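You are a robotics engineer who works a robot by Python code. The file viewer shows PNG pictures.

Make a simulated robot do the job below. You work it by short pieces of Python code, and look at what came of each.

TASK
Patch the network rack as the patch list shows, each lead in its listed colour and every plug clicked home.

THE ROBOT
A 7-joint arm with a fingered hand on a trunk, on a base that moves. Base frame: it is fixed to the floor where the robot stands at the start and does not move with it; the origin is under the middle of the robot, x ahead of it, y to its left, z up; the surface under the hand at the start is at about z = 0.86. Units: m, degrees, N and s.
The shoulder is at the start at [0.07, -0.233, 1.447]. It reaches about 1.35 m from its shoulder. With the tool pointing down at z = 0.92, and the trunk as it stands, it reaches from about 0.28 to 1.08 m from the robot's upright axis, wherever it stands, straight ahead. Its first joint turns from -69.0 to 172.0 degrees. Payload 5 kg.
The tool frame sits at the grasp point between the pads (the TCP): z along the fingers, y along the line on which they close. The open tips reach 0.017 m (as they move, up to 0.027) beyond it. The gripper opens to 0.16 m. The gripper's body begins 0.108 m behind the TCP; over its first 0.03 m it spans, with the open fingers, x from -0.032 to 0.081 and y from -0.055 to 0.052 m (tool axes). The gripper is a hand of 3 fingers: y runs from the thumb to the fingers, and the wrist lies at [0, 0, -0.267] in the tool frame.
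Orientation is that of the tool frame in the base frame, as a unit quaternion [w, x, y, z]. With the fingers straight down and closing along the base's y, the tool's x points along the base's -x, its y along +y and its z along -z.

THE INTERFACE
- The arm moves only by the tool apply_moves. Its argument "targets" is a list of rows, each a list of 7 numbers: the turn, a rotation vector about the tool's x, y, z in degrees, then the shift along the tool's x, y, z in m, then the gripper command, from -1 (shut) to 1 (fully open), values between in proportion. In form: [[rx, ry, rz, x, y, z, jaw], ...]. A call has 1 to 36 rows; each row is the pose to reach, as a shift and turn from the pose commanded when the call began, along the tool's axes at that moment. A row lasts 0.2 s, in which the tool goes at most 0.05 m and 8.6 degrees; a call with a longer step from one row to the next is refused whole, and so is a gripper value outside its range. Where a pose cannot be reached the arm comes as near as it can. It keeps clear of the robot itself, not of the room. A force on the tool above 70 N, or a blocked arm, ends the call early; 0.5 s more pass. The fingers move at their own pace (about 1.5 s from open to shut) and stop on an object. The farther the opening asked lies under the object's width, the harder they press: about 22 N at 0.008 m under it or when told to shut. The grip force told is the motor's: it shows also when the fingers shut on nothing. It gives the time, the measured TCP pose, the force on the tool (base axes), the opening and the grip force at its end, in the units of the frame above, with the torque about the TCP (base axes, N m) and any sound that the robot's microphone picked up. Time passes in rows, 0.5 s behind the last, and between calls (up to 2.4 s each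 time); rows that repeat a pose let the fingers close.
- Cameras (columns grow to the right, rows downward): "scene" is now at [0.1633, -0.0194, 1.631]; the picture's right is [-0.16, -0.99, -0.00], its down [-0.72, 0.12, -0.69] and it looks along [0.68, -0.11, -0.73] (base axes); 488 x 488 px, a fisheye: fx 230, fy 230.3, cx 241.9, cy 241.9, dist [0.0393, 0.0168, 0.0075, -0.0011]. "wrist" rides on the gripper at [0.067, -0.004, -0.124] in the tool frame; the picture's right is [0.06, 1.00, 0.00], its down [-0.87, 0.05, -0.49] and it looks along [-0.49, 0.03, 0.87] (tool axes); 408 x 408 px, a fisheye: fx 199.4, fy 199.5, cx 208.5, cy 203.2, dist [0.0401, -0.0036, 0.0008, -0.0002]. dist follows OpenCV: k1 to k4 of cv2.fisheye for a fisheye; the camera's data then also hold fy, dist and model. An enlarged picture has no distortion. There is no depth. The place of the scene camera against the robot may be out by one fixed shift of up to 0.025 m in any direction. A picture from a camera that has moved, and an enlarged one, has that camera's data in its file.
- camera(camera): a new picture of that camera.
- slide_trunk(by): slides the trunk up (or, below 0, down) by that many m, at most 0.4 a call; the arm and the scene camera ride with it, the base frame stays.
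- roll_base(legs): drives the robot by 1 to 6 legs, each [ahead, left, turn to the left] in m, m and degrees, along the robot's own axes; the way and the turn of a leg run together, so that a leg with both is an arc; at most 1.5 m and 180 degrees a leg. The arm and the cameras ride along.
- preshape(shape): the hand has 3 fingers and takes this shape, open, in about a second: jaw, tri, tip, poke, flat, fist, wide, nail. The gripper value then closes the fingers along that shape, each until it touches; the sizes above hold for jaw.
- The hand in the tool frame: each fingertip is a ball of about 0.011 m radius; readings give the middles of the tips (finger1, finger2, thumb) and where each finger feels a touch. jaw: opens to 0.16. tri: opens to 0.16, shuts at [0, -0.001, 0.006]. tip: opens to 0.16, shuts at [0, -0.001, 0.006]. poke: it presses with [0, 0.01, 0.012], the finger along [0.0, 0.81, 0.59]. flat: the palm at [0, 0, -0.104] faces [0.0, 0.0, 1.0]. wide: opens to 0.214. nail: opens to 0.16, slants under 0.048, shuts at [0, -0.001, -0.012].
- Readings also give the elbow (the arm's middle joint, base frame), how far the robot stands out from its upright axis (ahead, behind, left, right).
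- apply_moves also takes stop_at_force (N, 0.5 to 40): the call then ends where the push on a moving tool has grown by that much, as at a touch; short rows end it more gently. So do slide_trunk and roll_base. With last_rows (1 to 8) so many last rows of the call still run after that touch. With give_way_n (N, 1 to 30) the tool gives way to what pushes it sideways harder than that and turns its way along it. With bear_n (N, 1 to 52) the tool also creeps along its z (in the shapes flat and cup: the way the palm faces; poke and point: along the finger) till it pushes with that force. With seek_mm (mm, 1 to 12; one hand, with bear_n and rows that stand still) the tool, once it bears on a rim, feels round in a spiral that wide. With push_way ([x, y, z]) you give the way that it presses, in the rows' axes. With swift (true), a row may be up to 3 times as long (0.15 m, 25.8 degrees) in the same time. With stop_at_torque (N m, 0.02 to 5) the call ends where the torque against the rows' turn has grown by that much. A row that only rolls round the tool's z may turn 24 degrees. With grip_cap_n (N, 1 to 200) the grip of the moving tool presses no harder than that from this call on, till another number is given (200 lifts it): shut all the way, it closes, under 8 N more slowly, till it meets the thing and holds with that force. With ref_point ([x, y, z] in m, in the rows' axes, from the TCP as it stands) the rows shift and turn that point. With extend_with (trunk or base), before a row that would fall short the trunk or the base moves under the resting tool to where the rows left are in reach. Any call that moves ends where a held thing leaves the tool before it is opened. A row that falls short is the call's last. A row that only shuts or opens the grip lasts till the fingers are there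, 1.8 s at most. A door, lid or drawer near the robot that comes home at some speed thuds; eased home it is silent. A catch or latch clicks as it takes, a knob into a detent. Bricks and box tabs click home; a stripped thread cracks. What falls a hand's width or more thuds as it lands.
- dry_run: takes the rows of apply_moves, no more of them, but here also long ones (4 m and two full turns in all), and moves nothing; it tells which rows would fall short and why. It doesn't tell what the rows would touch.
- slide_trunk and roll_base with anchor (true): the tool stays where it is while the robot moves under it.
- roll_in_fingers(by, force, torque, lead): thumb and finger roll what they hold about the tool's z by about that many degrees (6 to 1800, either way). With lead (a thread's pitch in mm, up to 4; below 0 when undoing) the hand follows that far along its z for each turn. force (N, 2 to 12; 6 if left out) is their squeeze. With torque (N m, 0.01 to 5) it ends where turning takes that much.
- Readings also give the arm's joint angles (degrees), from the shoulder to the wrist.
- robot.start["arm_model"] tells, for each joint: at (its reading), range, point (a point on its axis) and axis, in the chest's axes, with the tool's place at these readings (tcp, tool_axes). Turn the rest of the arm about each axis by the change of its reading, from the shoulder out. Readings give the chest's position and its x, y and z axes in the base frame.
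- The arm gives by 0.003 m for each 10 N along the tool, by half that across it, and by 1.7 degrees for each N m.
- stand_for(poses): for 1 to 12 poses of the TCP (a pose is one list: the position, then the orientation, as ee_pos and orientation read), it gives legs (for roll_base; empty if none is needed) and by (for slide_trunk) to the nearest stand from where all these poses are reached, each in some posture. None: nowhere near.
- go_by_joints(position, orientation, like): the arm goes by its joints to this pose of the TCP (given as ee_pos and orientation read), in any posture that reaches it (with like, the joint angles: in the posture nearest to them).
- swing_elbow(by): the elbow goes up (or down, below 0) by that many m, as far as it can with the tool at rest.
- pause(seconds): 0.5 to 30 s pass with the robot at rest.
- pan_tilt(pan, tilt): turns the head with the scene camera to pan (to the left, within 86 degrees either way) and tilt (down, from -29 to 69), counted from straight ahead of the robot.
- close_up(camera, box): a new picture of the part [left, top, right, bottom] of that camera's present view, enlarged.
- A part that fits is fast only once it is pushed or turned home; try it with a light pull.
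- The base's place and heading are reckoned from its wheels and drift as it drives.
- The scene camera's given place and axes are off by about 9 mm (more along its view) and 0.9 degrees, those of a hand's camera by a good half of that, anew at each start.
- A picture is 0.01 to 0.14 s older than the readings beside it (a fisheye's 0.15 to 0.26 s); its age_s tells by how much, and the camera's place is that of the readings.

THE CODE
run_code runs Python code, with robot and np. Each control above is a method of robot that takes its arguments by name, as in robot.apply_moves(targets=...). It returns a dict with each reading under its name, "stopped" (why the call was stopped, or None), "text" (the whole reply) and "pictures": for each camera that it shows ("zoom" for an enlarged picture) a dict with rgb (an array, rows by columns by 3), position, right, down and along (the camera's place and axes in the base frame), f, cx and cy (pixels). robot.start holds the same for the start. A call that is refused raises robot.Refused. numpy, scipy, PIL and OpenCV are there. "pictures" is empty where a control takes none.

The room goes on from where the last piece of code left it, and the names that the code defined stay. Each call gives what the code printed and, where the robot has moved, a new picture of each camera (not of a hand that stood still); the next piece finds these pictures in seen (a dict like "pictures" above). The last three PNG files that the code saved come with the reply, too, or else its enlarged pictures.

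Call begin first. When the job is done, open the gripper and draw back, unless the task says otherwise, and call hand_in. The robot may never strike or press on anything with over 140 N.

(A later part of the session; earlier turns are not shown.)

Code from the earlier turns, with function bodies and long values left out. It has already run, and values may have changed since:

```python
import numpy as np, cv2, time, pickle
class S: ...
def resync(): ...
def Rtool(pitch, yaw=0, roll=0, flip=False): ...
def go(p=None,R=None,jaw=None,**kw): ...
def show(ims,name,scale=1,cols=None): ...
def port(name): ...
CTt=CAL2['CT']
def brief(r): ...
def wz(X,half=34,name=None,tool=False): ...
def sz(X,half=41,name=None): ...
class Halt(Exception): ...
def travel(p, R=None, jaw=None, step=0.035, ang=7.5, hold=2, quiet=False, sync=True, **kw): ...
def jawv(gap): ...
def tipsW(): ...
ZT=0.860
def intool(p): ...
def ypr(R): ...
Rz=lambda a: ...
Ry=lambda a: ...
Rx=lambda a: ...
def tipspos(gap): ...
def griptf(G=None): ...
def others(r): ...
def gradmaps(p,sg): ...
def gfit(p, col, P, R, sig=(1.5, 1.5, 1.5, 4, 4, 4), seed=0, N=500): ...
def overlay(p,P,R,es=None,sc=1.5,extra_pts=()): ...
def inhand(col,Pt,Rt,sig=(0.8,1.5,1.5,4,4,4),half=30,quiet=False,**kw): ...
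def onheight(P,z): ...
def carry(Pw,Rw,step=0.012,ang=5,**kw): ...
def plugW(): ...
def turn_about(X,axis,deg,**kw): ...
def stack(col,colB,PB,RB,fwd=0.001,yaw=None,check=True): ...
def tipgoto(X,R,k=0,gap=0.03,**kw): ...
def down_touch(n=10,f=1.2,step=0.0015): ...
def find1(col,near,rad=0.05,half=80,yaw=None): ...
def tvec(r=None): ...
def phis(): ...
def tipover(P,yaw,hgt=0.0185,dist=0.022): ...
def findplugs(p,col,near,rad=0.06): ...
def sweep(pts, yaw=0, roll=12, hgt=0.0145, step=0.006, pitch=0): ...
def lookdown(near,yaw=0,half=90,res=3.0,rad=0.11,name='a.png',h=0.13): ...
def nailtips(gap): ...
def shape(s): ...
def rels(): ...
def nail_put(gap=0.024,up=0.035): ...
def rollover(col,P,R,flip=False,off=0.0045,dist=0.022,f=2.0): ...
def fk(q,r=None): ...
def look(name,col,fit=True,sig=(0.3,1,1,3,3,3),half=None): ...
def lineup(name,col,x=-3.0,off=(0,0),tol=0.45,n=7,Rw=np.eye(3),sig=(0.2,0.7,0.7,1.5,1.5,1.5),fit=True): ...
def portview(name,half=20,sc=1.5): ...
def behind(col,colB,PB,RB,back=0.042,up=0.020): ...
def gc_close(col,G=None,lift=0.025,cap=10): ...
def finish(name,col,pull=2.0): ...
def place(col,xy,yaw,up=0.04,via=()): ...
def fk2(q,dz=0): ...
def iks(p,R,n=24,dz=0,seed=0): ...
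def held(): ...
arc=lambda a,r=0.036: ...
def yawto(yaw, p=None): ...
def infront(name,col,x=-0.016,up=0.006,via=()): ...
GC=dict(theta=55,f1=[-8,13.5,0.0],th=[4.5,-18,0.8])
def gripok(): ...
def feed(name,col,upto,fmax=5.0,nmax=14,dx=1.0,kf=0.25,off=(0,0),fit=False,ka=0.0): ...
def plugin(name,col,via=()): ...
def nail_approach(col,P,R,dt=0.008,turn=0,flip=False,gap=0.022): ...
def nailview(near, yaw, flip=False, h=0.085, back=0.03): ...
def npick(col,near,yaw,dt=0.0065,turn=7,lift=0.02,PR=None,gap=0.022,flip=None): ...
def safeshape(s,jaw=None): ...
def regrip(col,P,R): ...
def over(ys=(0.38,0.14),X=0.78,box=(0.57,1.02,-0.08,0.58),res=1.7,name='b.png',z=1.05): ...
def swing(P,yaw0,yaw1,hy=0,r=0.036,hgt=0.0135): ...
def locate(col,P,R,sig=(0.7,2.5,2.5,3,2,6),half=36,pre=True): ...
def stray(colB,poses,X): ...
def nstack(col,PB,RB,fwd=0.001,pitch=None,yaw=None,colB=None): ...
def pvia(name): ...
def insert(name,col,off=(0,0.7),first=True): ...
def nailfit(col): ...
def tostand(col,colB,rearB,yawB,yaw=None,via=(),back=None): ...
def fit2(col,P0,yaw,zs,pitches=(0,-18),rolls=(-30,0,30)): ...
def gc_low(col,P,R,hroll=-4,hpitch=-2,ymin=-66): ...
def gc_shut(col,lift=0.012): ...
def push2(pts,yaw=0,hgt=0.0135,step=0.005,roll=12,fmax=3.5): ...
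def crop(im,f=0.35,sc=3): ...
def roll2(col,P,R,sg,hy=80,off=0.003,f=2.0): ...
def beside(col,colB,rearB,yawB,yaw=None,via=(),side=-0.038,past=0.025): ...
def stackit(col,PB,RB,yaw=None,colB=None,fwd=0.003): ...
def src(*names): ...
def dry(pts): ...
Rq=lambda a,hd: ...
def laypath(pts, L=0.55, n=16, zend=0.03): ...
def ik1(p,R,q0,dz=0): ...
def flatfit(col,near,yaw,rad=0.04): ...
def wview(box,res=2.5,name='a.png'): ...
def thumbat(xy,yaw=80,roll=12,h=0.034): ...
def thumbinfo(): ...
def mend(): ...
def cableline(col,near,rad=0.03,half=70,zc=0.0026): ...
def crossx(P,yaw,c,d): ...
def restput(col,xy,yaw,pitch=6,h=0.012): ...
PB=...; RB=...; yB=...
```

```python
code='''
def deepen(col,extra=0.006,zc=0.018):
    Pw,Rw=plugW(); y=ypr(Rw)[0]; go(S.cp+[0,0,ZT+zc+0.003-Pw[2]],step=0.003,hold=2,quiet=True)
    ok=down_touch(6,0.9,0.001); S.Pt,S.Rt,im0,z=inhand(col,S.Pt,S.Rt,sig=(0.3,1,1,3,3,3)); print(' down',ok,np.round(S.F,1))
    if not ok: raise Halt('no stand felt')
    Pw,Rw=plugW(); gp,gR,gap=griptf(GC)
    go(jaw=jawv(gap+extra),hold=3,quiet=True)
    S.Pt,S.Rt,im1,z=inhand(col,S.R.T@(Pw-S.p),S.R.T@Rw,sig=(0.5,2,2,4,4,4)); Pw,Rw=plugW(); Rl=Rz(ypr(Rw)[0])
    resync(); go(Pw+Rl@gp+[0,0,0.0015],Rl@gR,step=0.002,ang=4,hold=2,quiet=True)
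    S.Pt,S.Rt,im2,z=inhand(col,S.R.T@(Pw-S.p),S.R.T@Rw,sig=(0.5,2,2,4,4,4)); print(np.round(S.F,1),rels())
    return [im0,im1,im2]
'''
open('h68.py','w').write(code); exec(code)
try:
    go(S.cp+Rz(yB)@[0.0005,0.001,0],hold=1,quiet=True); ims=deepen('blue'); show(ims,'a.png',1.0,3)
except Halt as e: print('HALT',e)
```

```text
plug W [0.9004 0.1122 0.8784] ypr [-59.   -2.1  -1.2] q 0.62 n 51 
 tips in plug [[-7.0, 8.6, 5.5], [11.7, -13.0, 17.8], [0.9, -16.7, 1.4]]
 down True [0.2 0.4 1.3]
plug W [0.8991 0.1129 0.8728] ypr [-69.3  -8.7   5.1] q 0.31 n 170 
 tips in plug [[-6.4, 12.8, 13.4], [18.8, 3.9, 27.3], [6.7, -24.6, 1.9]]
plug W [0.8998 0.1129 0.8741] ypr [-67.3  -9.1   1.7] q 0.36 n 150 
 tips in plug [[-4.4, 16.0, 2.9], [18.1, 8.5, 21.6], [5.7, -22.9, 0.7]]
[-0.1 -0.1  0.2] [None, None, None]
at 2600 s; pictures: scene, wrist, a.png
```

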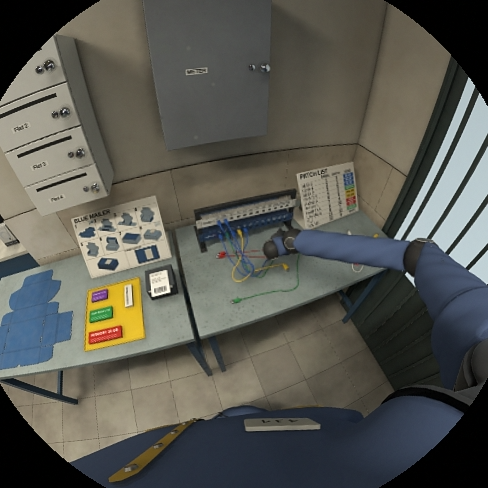

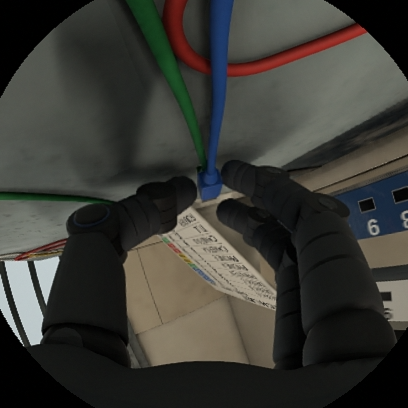

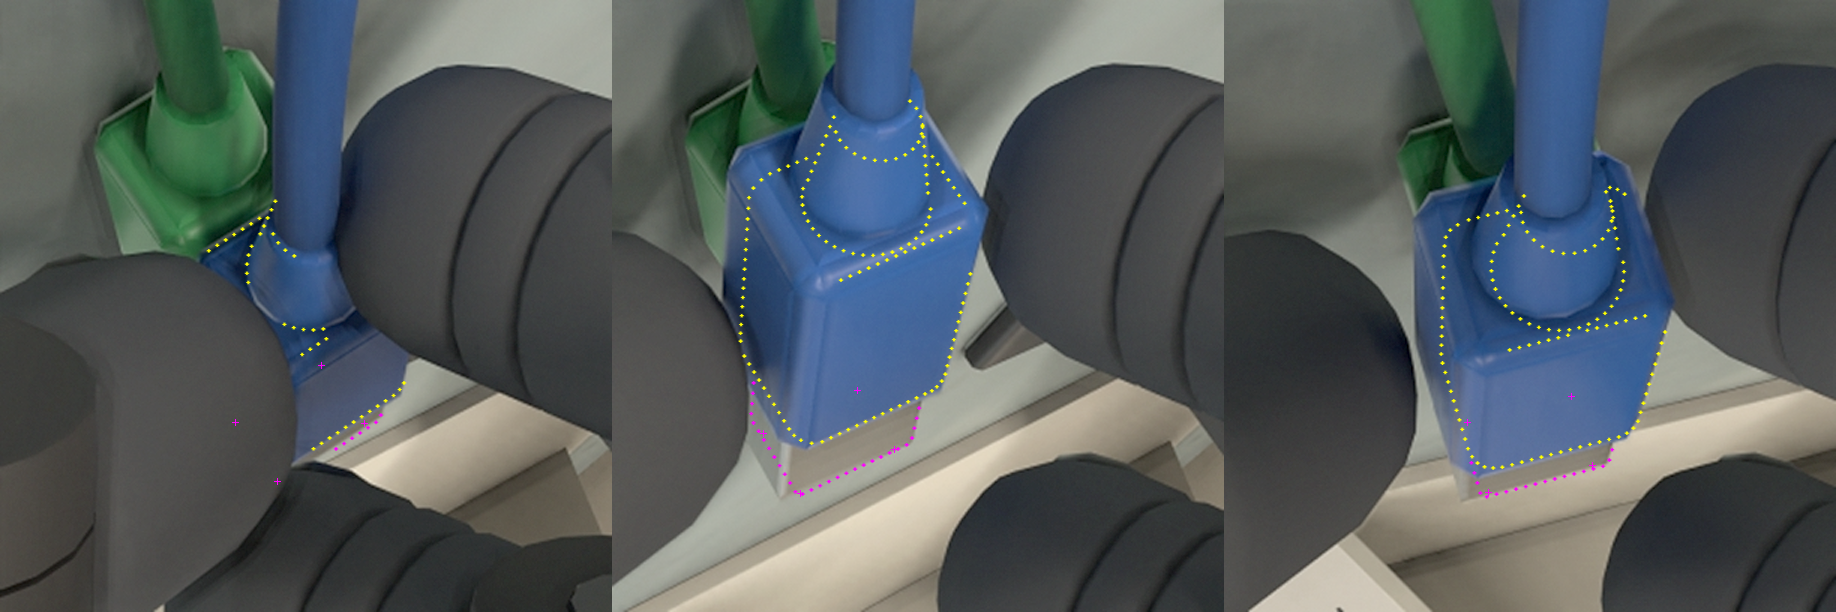

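```python
code='''
def depthfit(col,ds=(0,-0.006,-0.012,-0.018,-0.024)):
    z=wz(S.Pt+S.Rt@[0.005,0,0],30,tool=True); q=intool(z); v=S.Pt+S.Rt@[0.01,0,0]-CTt; v/=np.linalg.norm(v); o=[]
    for d in ds:
        P2,R2,inf=gfit(q,col,S.Pt+v*d,S.Rt,(1.0,1.5,1.5,4,3,3)); P2,R2,inf=gfit(q,col,P2,R2,(1.0,1,1,3,3,3)); o.append((inf['q'],P2,R2,inf))
    print(' depth q',np.round([a[0] for a in o],2),np.round([(a[1]-S.Pt)@v*1000 for a in o],1)); _,S.Pt,S.Rt,S.fit=max(o,key=lambda a:a[0])
    print('plug W',plugW()[0],ypr(plugW()[1]),'tips',np.round((S.tips-S.Pt)@S.Rt*1000,1).tolist()); return overlay(q,S.Pt,S.Rt)
'''
open('h69.py','w').write(code); exec(code)
im=depthfit('blue'); show([im,sz([0.9,0.11,0.87],20)],'a.png',1.2)
```

```text
depth q [0.35 0.44 0.57 0.59 0.58] [ -1.4  -9.2 -16.  -18.5 -19.1]
plug W [0.8892 0.1279 0.8769] [-66.7  -8.4   2.3] tips [[13.1, 19.6, -2.8], [35.3, 12.2, 16.2], [22.9, -19.4, -4.4]]
at 2600 s; pictures: a.png
```

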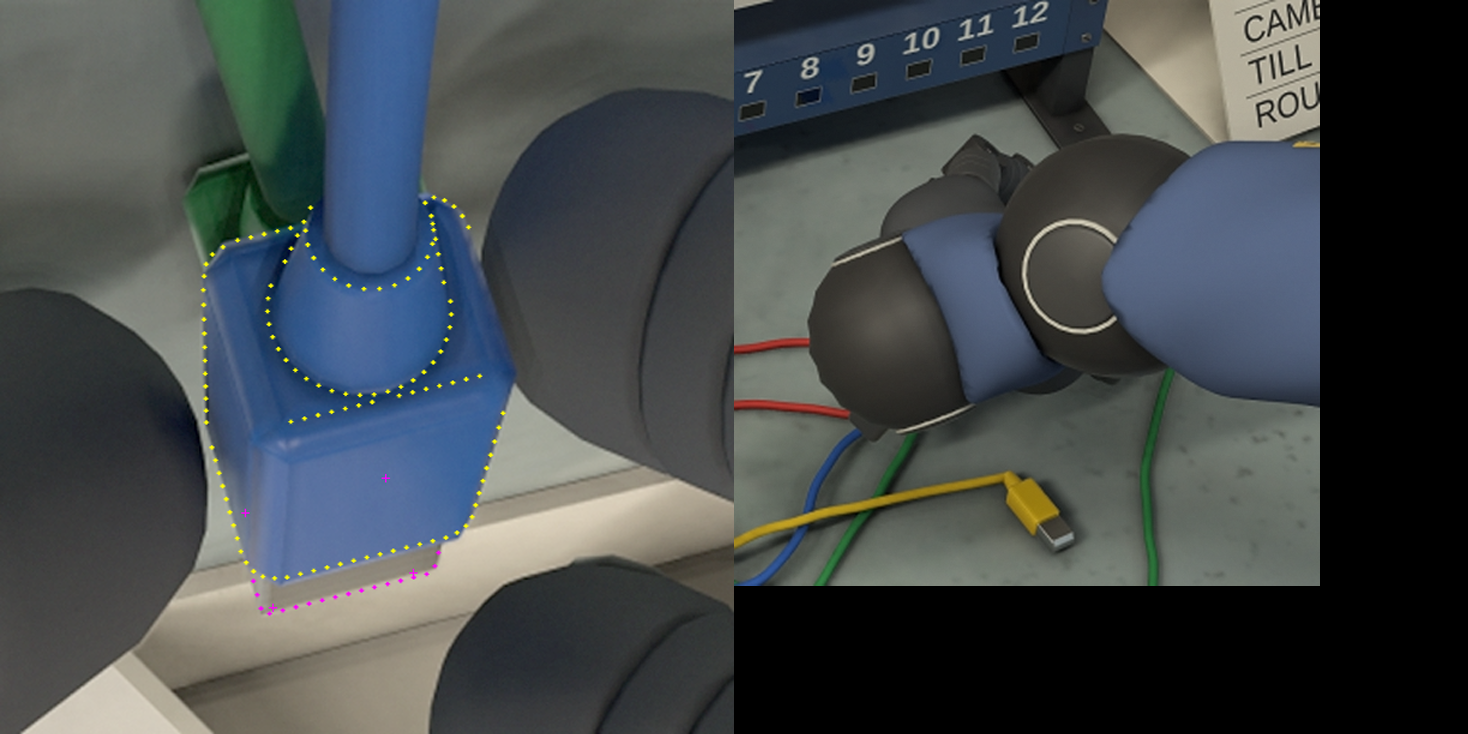

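```python
try:
    Pw,Rw=plugW(); gp,gR,gap=griptf(GC); want=tipspos(gap+0.007)@gR.T+gp; have=(S.tips-S.Pt)@S.Rt; d=((want-have)[[0,2]]).mean(0); print(np.round(d*1000,1))
    dw=Rw@[d[0],0,d[2]]; go(S.cp+dw,jaw=jawv(gap+0.009),step=0.004,hold=2,quiet=True)
    S.Pt,S.Rt=S.R.T@(Pw-S.p),S.R.T@Rw; im=depthfit('blue',ds=(0.003,0,-0.004)); print(np.round(S.F,1),rels(),np.round((tipsW()[:,2]-ZT)*1000,1)); show([im],'a.png',1.2)
except Halt as e: print('HALT',e)
```

```text
[-19.8  -2.3   4. ]
 depth q [0.59 0.6  0.58] [2.8 2.  0.1]
plug W [0.8903 0.1267 0.875 ] [-66.8  -8.2  -0.3] tips [[-8.9, 19.7, 3.4], [13.3, 12.9, 22.3], [2.3, -21.6, -1.3]]
[-0.2  0.2 -0.1] [None, None, None] [17.  38.9 14.2]
at 2602 s; pictures: scene, wrist, a.png
```

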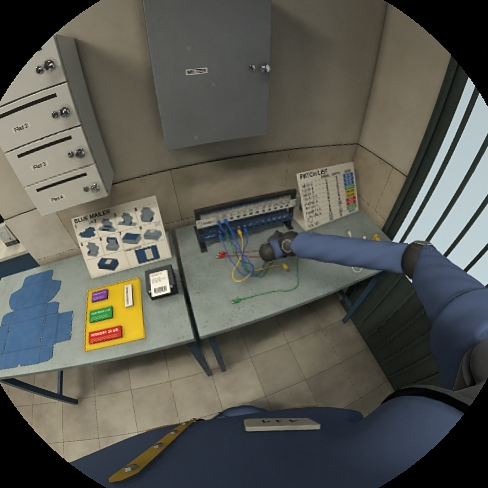

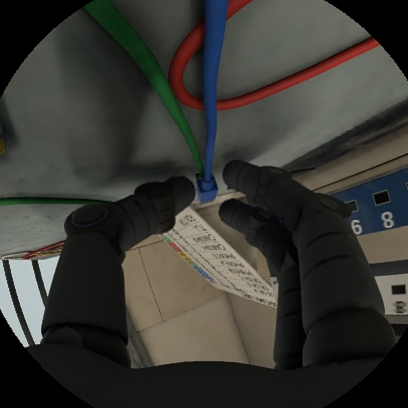

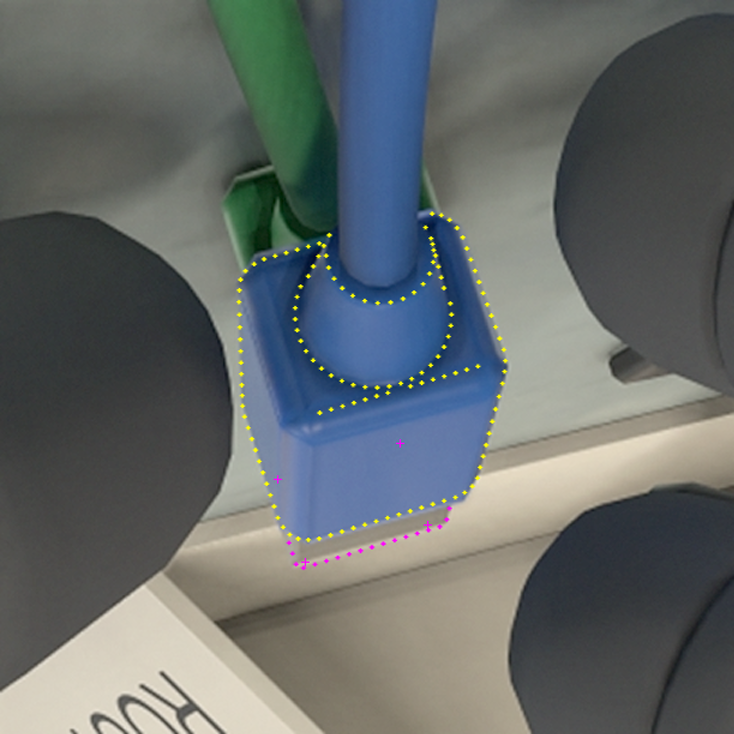

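```python
try:
    Pw,Rw=plugW(); th=tipsW()[2]; Q=Rz(-67)@Rx(-3)@Rz(67)
    go(th+Q@(S.cp-th)+Rz(-67)@[0.0017,-0.001,0.0005],Q@S.cR,hold=2,quiet=True)
    S.Pt,S.Rt,im,z=inhand('blue',S.R.T@(Pw-S.p),S.R.T@Rw,sig=(0.3,1.5,1.5,3,3,3)); print(np.round(S.F,1),np.round((tipsW()[:,2]-ZT)*1000,1))
    ims=[im]+gc_shut('blue',lift=0.02); show(ims,'a.png',0.9,3)
except Halt as e: print('HALT',e)
```

```text
plug W [0.891  0.1272 0.8749] ypr [-67.1  -8.7   0.5] q 0.59 n 158 
 tips in plug [[-9.7, 18.8, 1.5], [12.8, 13.6, 20.5], [2.1, -22.6, -0.5]]
[ 0.1 -0.3  0.1] [15.1 37.2 14.6]
 shut p=[0.8866 0.1292 0.8842] F=[0.1 0.  0.2] M=[-0.01  0.02  0.  ] gap=0.0022 g=9.7 elbY=-0.02 stop=None [[-3.3, -7.4, -1.8], [3.5, -2.7, 10.6], [0.5, 9.2, 3.9]]
plug W [0.8934 0.1284 0.8751] ypr [-71.7  -8.9   0.7] q 0.61 n 84 
 tips in plug [[-9.7, 12.0, -0.8], [13.5, 5.7, 17.5], [2.7, -17.0, 2.2]]
 lifted p=[0.8848 0.1273 0.9051] F=[-0.2  0.4 -0.2] M=[0. 0. 0.] gap=0.0022 g=9.9 elbY=-0.02 stop=None [[-2.9, -8.6, -2.2], [3.7, -3.5, 10.8], [0.1, 8.7, 3.9]]
plug W [0.8915 0.1265 0.896 ] ypr [-72.   -8.4  -1.2] q 0.63 n 82 
 tips in plug [[-9.8, 11.9, -0.5], [13.3, 5.2, 17.8], [2.8, -17.0, 1.6]]
grip doubtful [[-9.8, 11.9, -0.5], [13.3, 5.2, 17.8], [2.8, -17.0, 1.6]] 0.6343186538306289
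False
at 2605 s; pictures: scene, wrist, a.png
```

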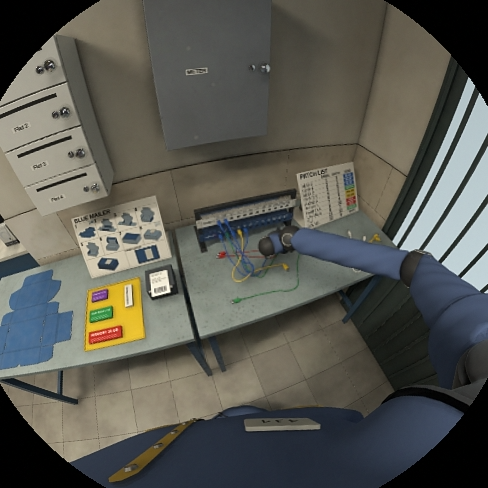

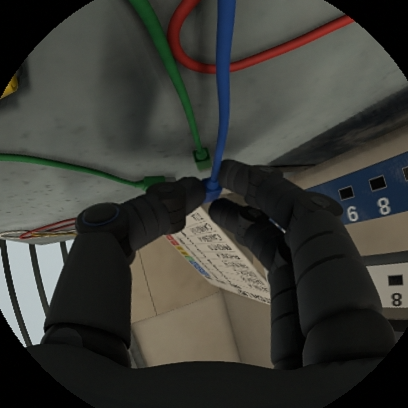

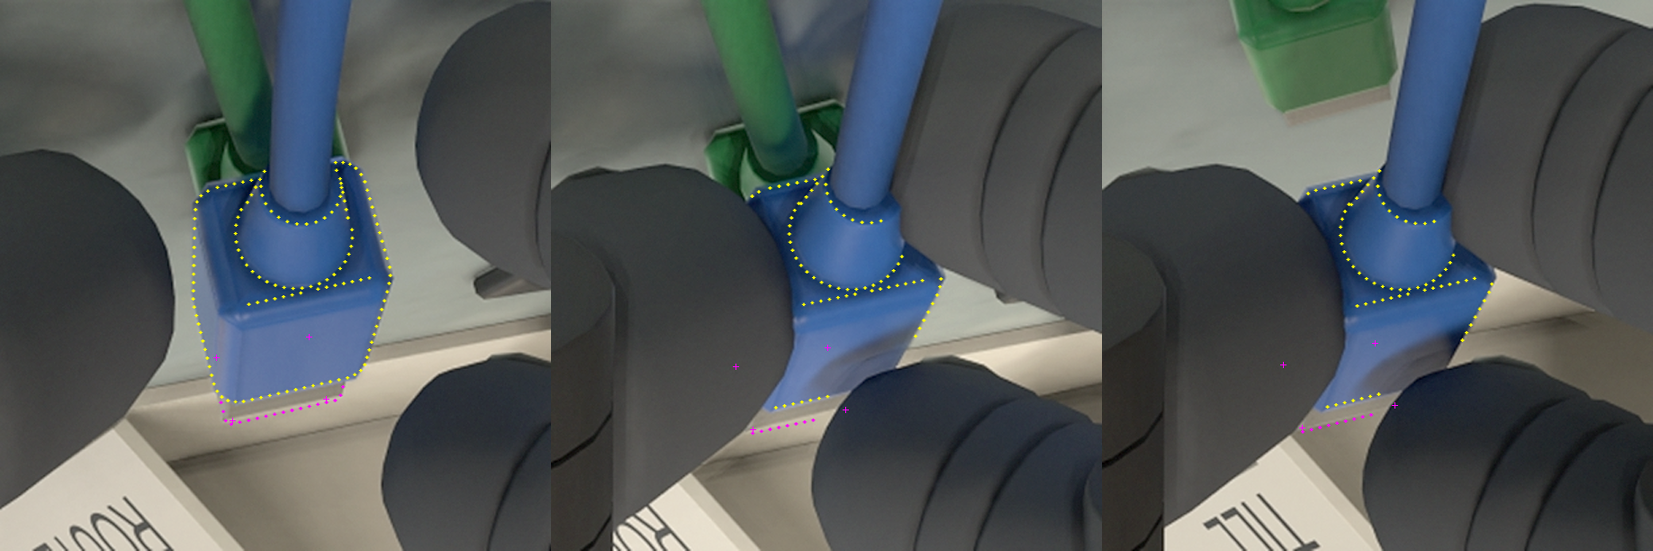

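```python
code='''
def gripok():
    t=(S.tips-S.Pt)@S.Rt*1000; ok=-11<t[0,0]<-3 and abs(t[0,2])<4.5 and -1.5<t[2,0]<7 and abs(t[2,2])<4 and S.fit['q']>0.40 and held()
    if not ok: print('grip doubtful',np.round(t,1).tolist(),S.fit['q'])
    return ok
def touchP(): return [None if t is None else np.round((np.array(t)-S.Pt)@S.Rt*1000,1).tolist() for t in tvec()]
'''
open('h70.py','w').write(code); exec(code)
print(touchP())
try:
    infront('P3','blue',via=pvia('P3')); print(touchP(),gripok(),S.reg); show([S.im,sz(port('P3'),50)],'a.png',1.2)
except Halt as e: print('HALT',e)
```

```text
[[-8.2, 2.7, 0.0], [18.0, 5.8, 6.8], [4.4, -7.6, 1.8]]
 front [-15.9   0.7   2. ] [-0.3  0.  -0.2] p=[0.9457 0.3522 1.0251] F=[ 0.1 -0.  -0.1] M=[ 0.04  0.01 -0.04] gap=0.0022 g=9.7 elbY=-0.07 stop=None [[-3.2, -7.2, -2.8], [2.8, -2.3, 10.4], [1.0, 9.4, 3.7]] q 0.56
[[-8.6, 3.7, 1.0], [18.3, 5.6, 7.9], [3.6, -6.9, 1.4]] True {'n': 19, 'd': array([ 1.1419,  0.6894, -0.8848]), 'sd': array([0.1401, 0.1017, 0.1259]), 'rms': np.float64(0.39182794091214485)}
at 2614 s; pictures: scene, wrist, a.png
```

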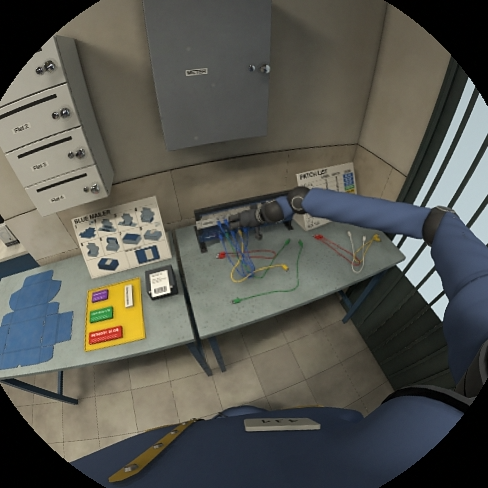

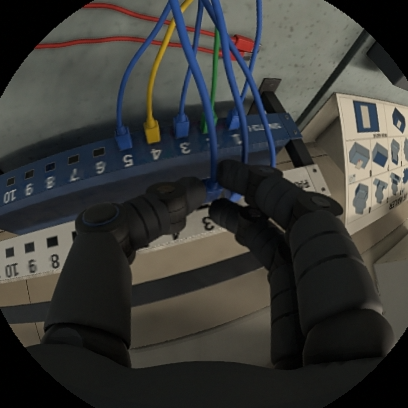

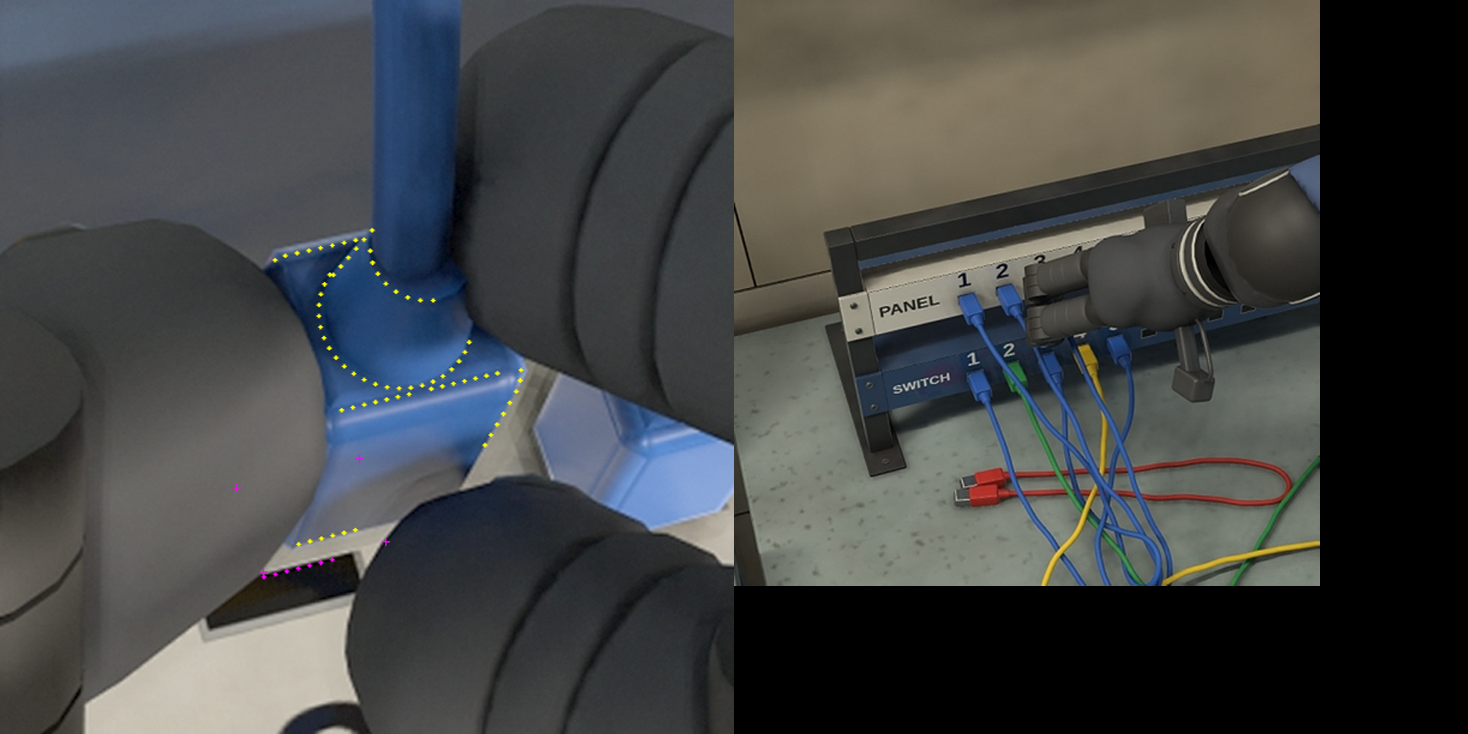

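```python
try:
    res,ims=insert('P3','blue'); print(res,touchP())
    if res=='done': travel([0.87,port('P3')[1]-0.04,1.10],Rtool(10),jaw=jawv(0.06),quiet=True)
    show(ims,'a.png',0.9,3)
except Halt as e: print('HALT',e)
```

```text
line [-15.9   0.5   2. ] [-0.5  0.   0.1] F [ 0.1 -0.  -0.1] reg 19 q 0.57
  line [-6.9  0.5  1. ] [-0.1 -0.   0.2] F [-0.3  0.2 -0.4] reg 16 q 0.57
  line [-5.3  1.2  2. ]
  line [-5.4  0.4  0.9] [-0.7  0.5 -0.6] F [-0.4  0.1 -0.2] reg 16 q 0.54
  line [-3.8  1.   1.6] [-0.9 -0.  -0.7] F [-0.2  0.4 -0.3] reg 14 q 0.56
  line [-3.2  1.8 -0.2] [-0.2  0.6 -1.3] F [-0.2 -0.1 -0.2] reg 14 q 0.54
  line [-2.4 -0.1  1.5] [-0.9  0.2 -1. ] F [ 0.  -0.2 -0.3] reg 15 q 0.56
  line [-2.9 -0.6  1.8]
  feed mm/N -1.7/-0.1 -0.8/-0.1 -0.8/0.1 0.9/0.1 2.3/0.3 3.3/0.3 4.4/0.9 4.8/2.7 5.8/3.2 -> deep nose [ 5.8 -0.   0.4] [-1.1 -0.9 -2.1] F [-3.2  0.3  0.7] []
  feed mm/N 7.1/3.6 8.6/4.2 9.3/5.7 9.6/6.4 10.7/8.0 10.7/8.6 11.4/13.0 11.7/17.0 -> force nose [11.7  0.1 -0. ] [-0.9 -0.1  3.7] F [-17.   -0.1   2. ] []
force [[-6.9, 2.9, 1.2], [20.6, 6.8, 9.9], [3.3, -7.5, 2.8]]
at 2635 s; pictures: scene, wrist, a.png
```

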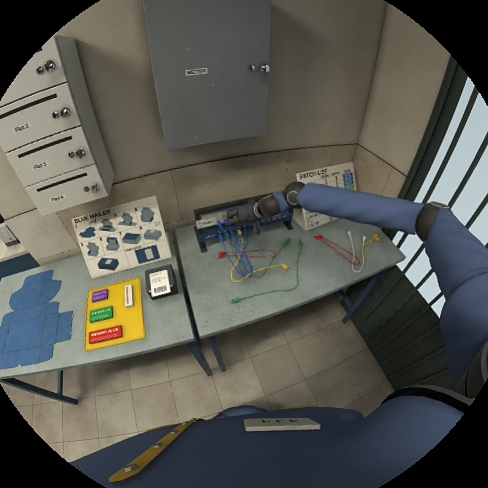

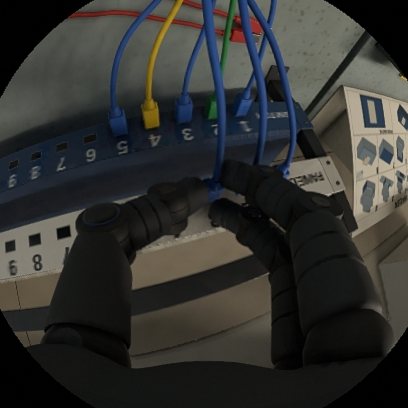

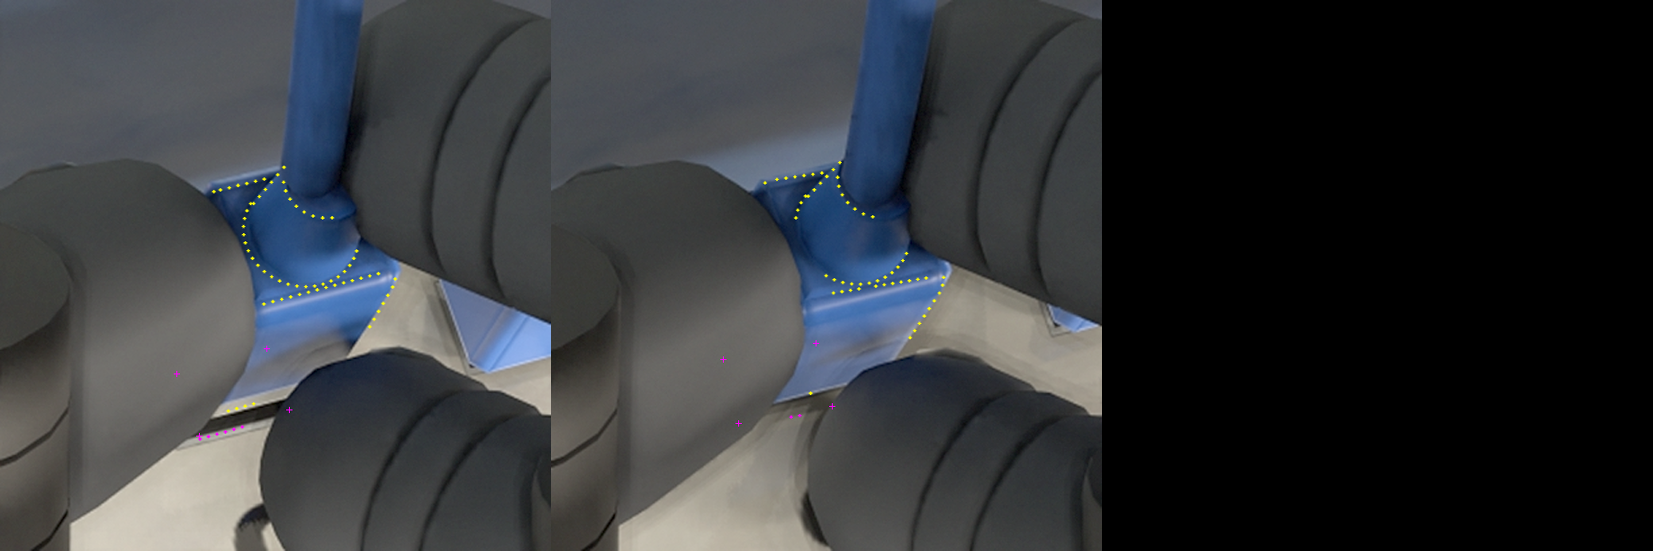

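```python
code='''
def tiltback(name,col,ang=8):
    go(S.cp+[-0.0032,0,0],hold=2,quiet=True); print(' eased',np.round(S.F,1),touchP())
    for k in range(2):
        Pw,Rw=plugW(); c=Pw+Rw@[-0.002,0,0.001]; Q=Ry(-ang/2)
        r=go(c+Q@(S.cp-c),Q@S.cR,hold=2,quiet=True,ang=2)
        S.Pt,S.Rt=S.R.T@(Pw-S.p),S.R.T@Rw; e=look(name,col,sig=(0.3,1,1,3,3,3)); print(' tilted',np.round(e,1),ypr(plugW()[1]),np.round(S.F,1),touchP(),np.round((S.tips-S.Pt)@S.Rt*1000,1).tolist(),others(r))
'''
open('h71.py','w').write(code); exec(code)
try:
    tiltback('P3','blue'); show([S.im],'a.png')
except Halt as e: print('HALT',e)
```

```text
eased [-9.4 -0.6 -0.2] [[-7.3, 3.6, 0.3], [20.2, 7.0, 8.9], [2.9, -6.7, 2.4]]
 tilted [12.1  0.5 -0. ] [-0.3 -0.5  4.4] [-5.4  0.3 -1.7] [[-7.2, 4.1, -0.2], [15.6, 7.2, 6.2], [2.3, -8.1, 2.2]] [[-10.1, 10.4, -2.5], [11.2, 5.8, 17.4], [2.4, -15.7, 3.8]] []
 tilted [11.9  1.  -0.4] [0.9 0.3 4.1] [-4.9 -0.2 -0.1] [[-5.9, 3.9, -0.9], [15.0, -3.1, 7.0], [2.1, -7.0, 4.4]] [[-9.6, 10.1, -2.8], [7.8, -4.4, 19.2], [2.1, -16.2, 4.3]] []
at 2638 s; pictures: scene, wrist, a.png
```

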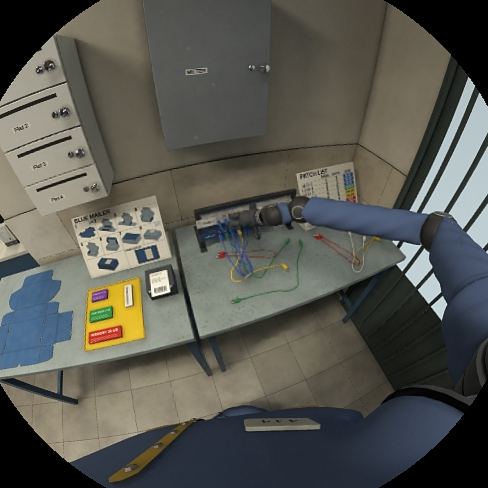

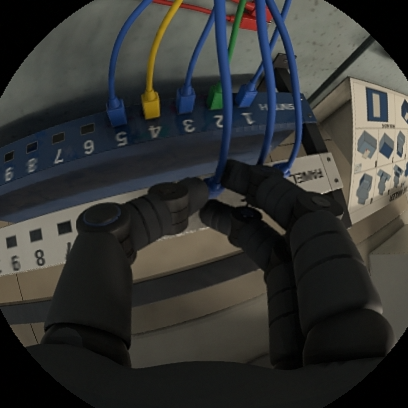

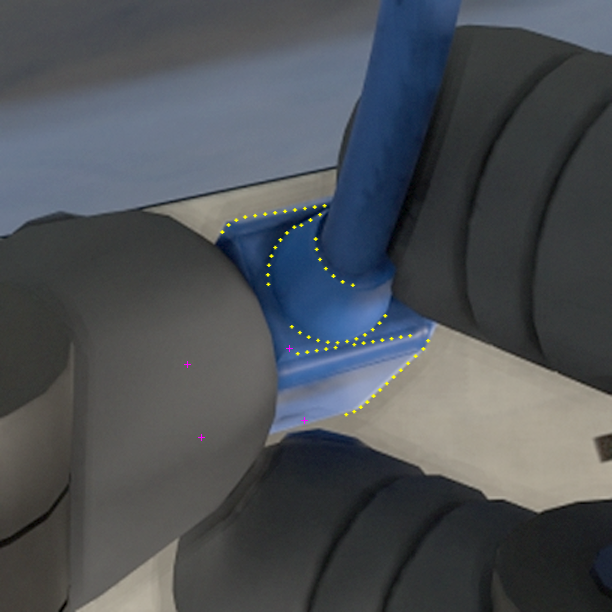

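```python
try:
    res=feed('P3','blue',upto=14.5,fmax=18,off=(0,0.7),fit=True,ka=0.15,nmax=8,dx=1.2); ims=[S.im]; print(touchP())
    if res=='snap':
        ok=finish('P3','blue'); ims.append(S.im); print(ok)
        if ok: travel([0.87,port('P3')[1]-0.04,1.10],Rtool(10),jaw=jawv(0.06),quiet=True)
    show(ims,'a.png',0.9,3)
except Halt as e: print('HALT',e)
```

```text
feed mm/N 12.1/8.4 12.3/11.4 14.3/11.9 15.0/11.3 -> snap nose [15.   1.1 -0.6] [0.2 0.9 4. ] F [-11.3  -1.1  -1.6] ['heard: snap']
[[-4.7, 4.4, -1.1], [16.4, -4.9, 10.7], [2.4, -7.5, 4.0]]
 pull 3.3 N nose [14.2  0.9 -0.2] after 6 steps []
plug [0.9748 0.3571 1.0144] ypr [ 1.3 -0.  -2. ] q 0.56
 seated rear [-25.2  -0.6   0.5] [-0.3  0.1  0.5]
True
at 2652 s; pictures: scene, wrist, a.png
```

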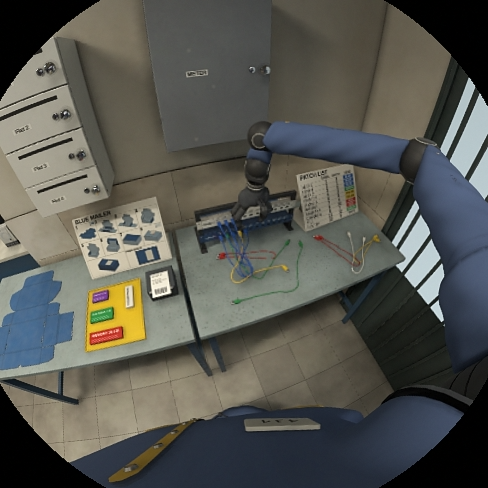

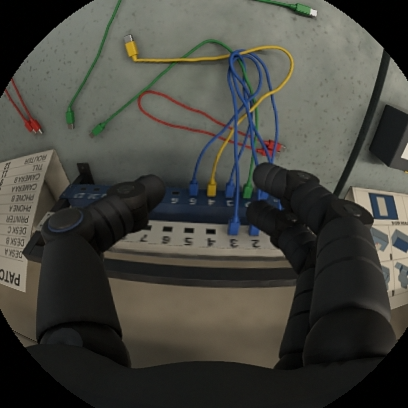

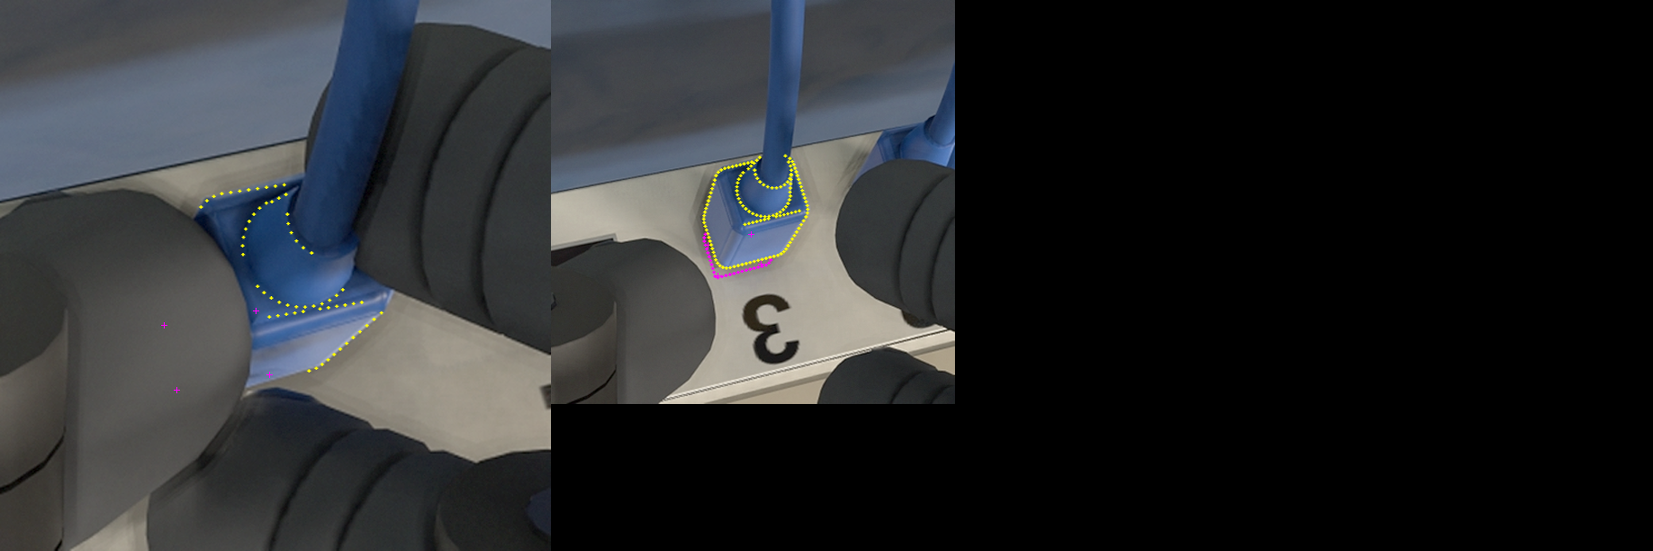

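```python
im=over(ys=(0.33,0.10),X=0.78,box=(0.57,1.02,-0.15,0.55),res=2.2,z=1.12)
```

```text
at 2655 s; pictures: scene, wrist, b.png
```

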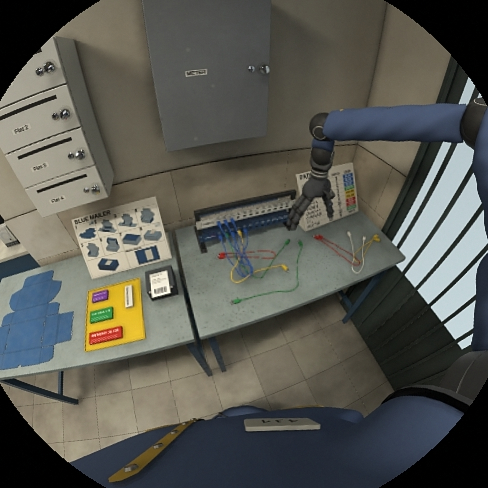

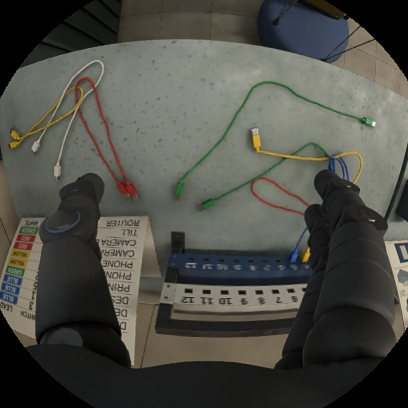

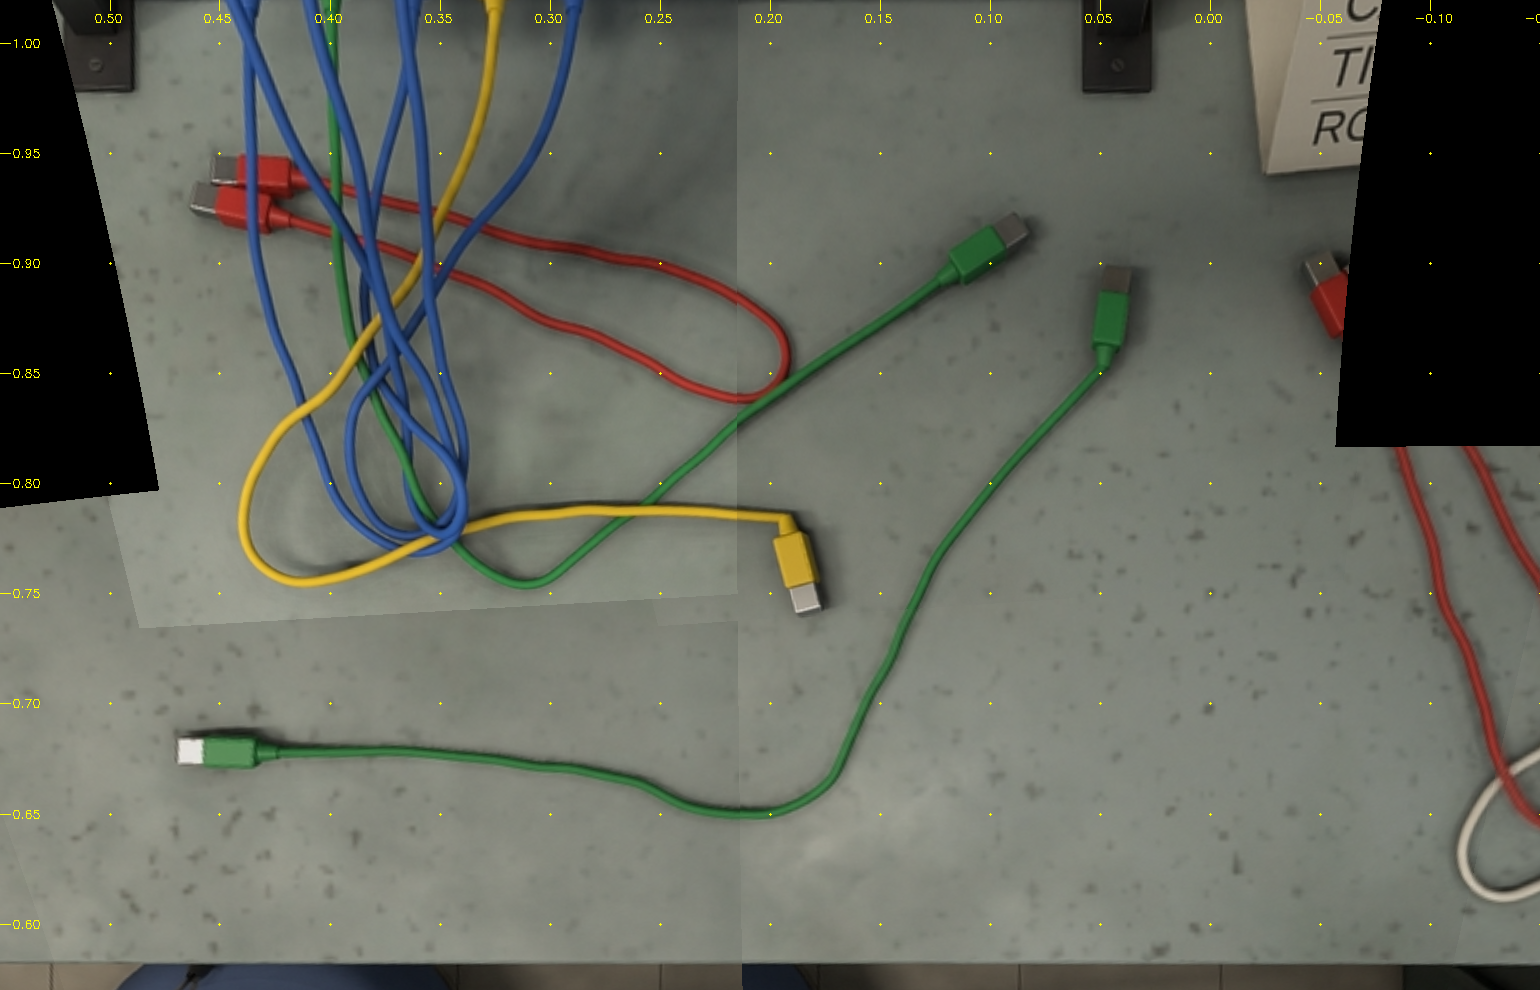

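```python
try:
    ims=npick('green',(0.679,0.444),88,flip=False)
    P,R,im=place('green',(0.70,0.505),82,up=0.022)
    over(ys=(0.30,0.12),X=0.78,box=(0.60,0.98,-0.05,0.58),res=2.4,z=1.12)
except Halt as e: print('HALT',e)
```

```text
plug [0.6787 0.4324 0.8659] ypr [88.7  4.4  0.5] q [0.62 0.56]
plug [0.6788 0.4317 0.8673] ypr [89.   3.3  3.2] q 0.63
 down True F [-0.6 -0.6  3.1] [ 9.4  9.3 11. ]
 lifted p=[0.6786 0.4398 0.877 ] F=[-0.1  0.2 -0.1] M=[-0.01 -0.01 -0.01] gap=0.0092 g=10.1 elbY=0.10 stop=None [[-4.0, -5.6, -0.6], [1.2, -8.7, -1.3], [-0.7, 9.3, -0.2]]
plug W [0.6777 0.431  0.8864] ypr [87.9 -4.   2.4] q 0.59 n 116 
 tips in plug [[-7.0, 11.7, 1.9], [22.1, 15.4, -0.0], [11.9, -16.2, 4.6]]
p=[0.7017 0.5112 0.8672] F=[ 0.9 -0.4 -0.4] M=[ 0.06 -0.03  0.01] gap=0.0213 g=0.0 elbY=0.18 stop=stopped in row 3: the held thing left the tool; the commanded pose is now the measured one []
plug [0.7009 0.5035 0.8668] ypr [86.6 -3.1  1.4] q 0.64
at 2692 s; pictures: scene, wrist, b.png
```

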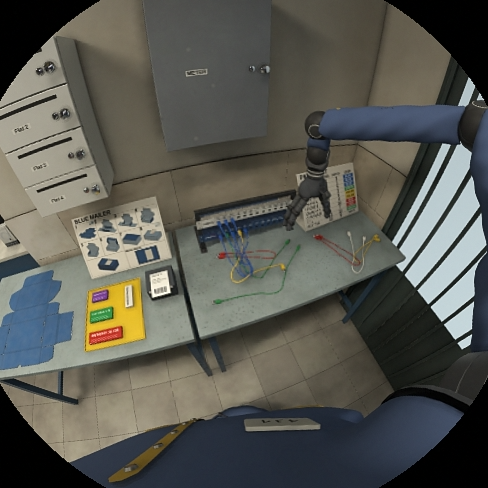

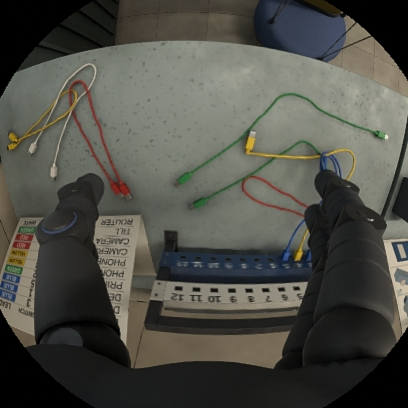

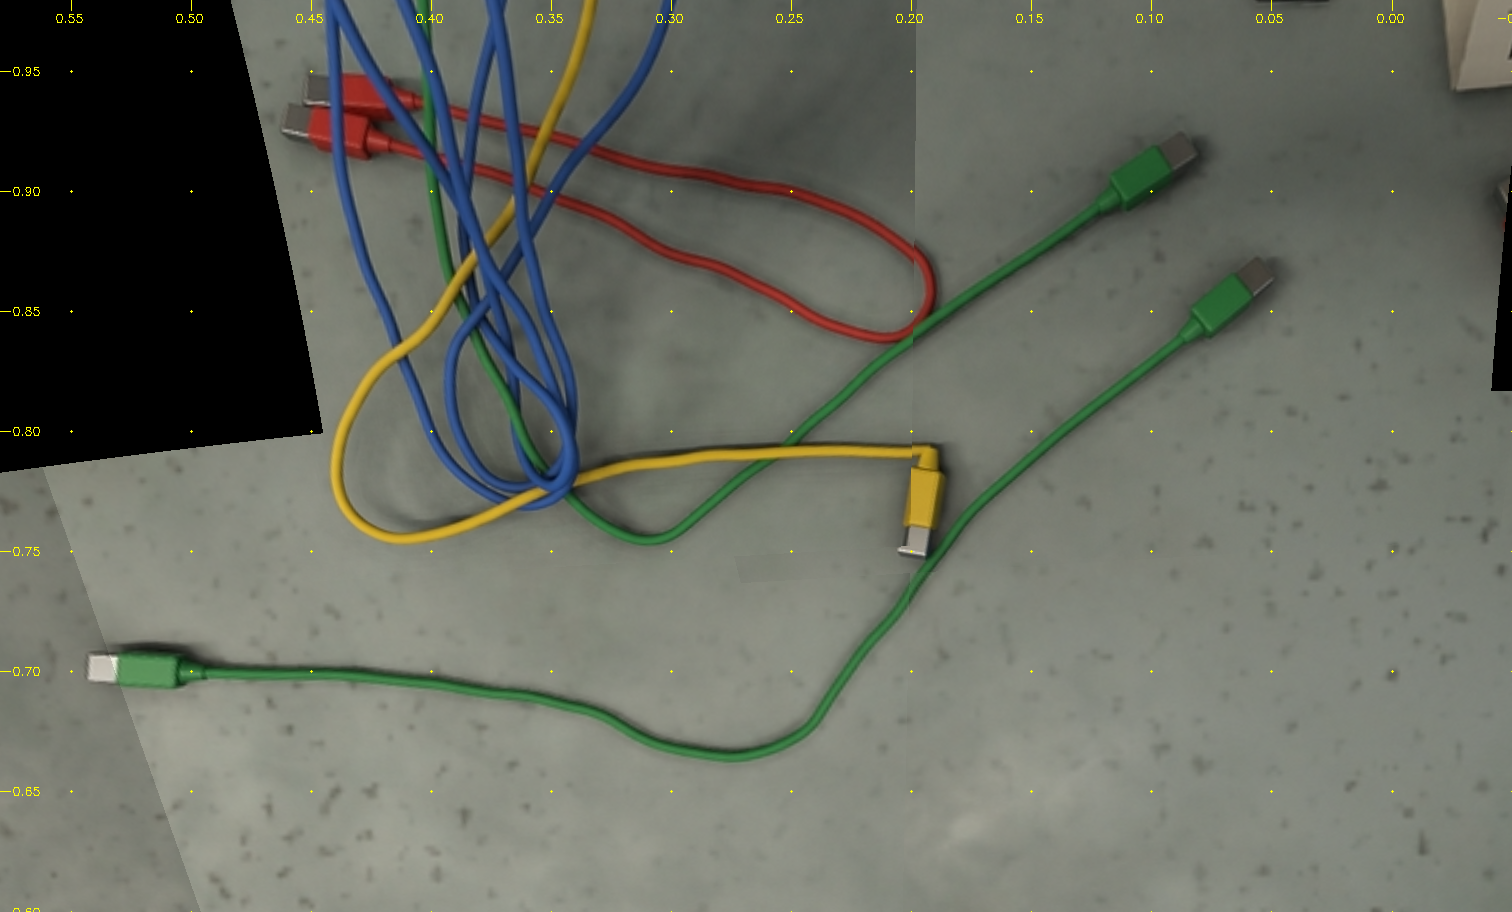

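```python
try:
    nailview((0.885,0.095),-58,False)
    PB,RB,imB=flatfit('green',(0.852,0.070),-52,rad=0.03)
    P,R,imA=flatfit('green',(0.904,0.104),-58,rad=0.03)
    if abs(ypr(R)[2])>50 or abs(ypr(RB)[2])>50: show([imA,imB],'a.png'); raise Halt('side')
    ims=npick('green',None,-58,flip=False,PR=(P,R))
    carry(np.array([PB[0]-0.015,PB[1]-0.002,ZT+0.05]),Rz(-73),step=0.01,hold=0); carry(np.array([PB[0],PB[1],ZT+0.05]),Rz(-68),step=0.008)
    im=nailfit('green')
    PB2,RB2,im2=locate('green',PB,RB,sig=(0.7,2.5,2.5,3,2,4)); PB2=onheight(PB2,ZT+0.0062); print(PB,PB2)
    show([imB,im,im2],'a.png',1.0,3)
except Halt as e: print('HALT',e)
```

```text
plug [0.8414 0.0822 0.8661] ypr [-50.7   1.7  -0.5] q [0.56 0.51]
plug [0.8955 0.1164 0.8659] ypr [-56.6   0.5   3.3] q [0.55 0.52]
plug [0.8952 0.1162 0.8667] ypr [-56.5   1.3   3.2] q 0.52
 down True F [ 0.5 -0.7  2.9] [ 9.5  9.7 10.6]
 lifted p=[0.9021 0.1109 0.8779] F=[-0.2  0.2 -0.2] M=[-0.03  0.    0.  ] gap=0.0082 g=9.5 elbY=0.01 stop=None [[-1.8, -7.3, 2.8], [1.1, -9.0, -0.5], [-2.0, 9.9, 2.4]]
plug W [0.8988 0.1167 0.887 ] ypr [-57.7   1.5  -2.9] q 0.54 n 120 
 tips in plug [[-10.6, 9.8, 3.3], [19.5, 16.0, 3.8], [9.1, -17.1, 4.0]]
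 in hand [-67.7   0.2   1.2] q [0.54 0.53] [[-10.5, 10.0, 3.3], [19.7, 15.8, 3.6], [8.9, -17.1, 4.5]]
plug [0.8418 0.081  0.8667] ypr [-53.7  -0.8   0.2] q 0.37
[0.8414 0.0823 0.8665] [0.8419 0.0809 0.8662]
at 2715 s; pictures: scene, wrist, a.png
```

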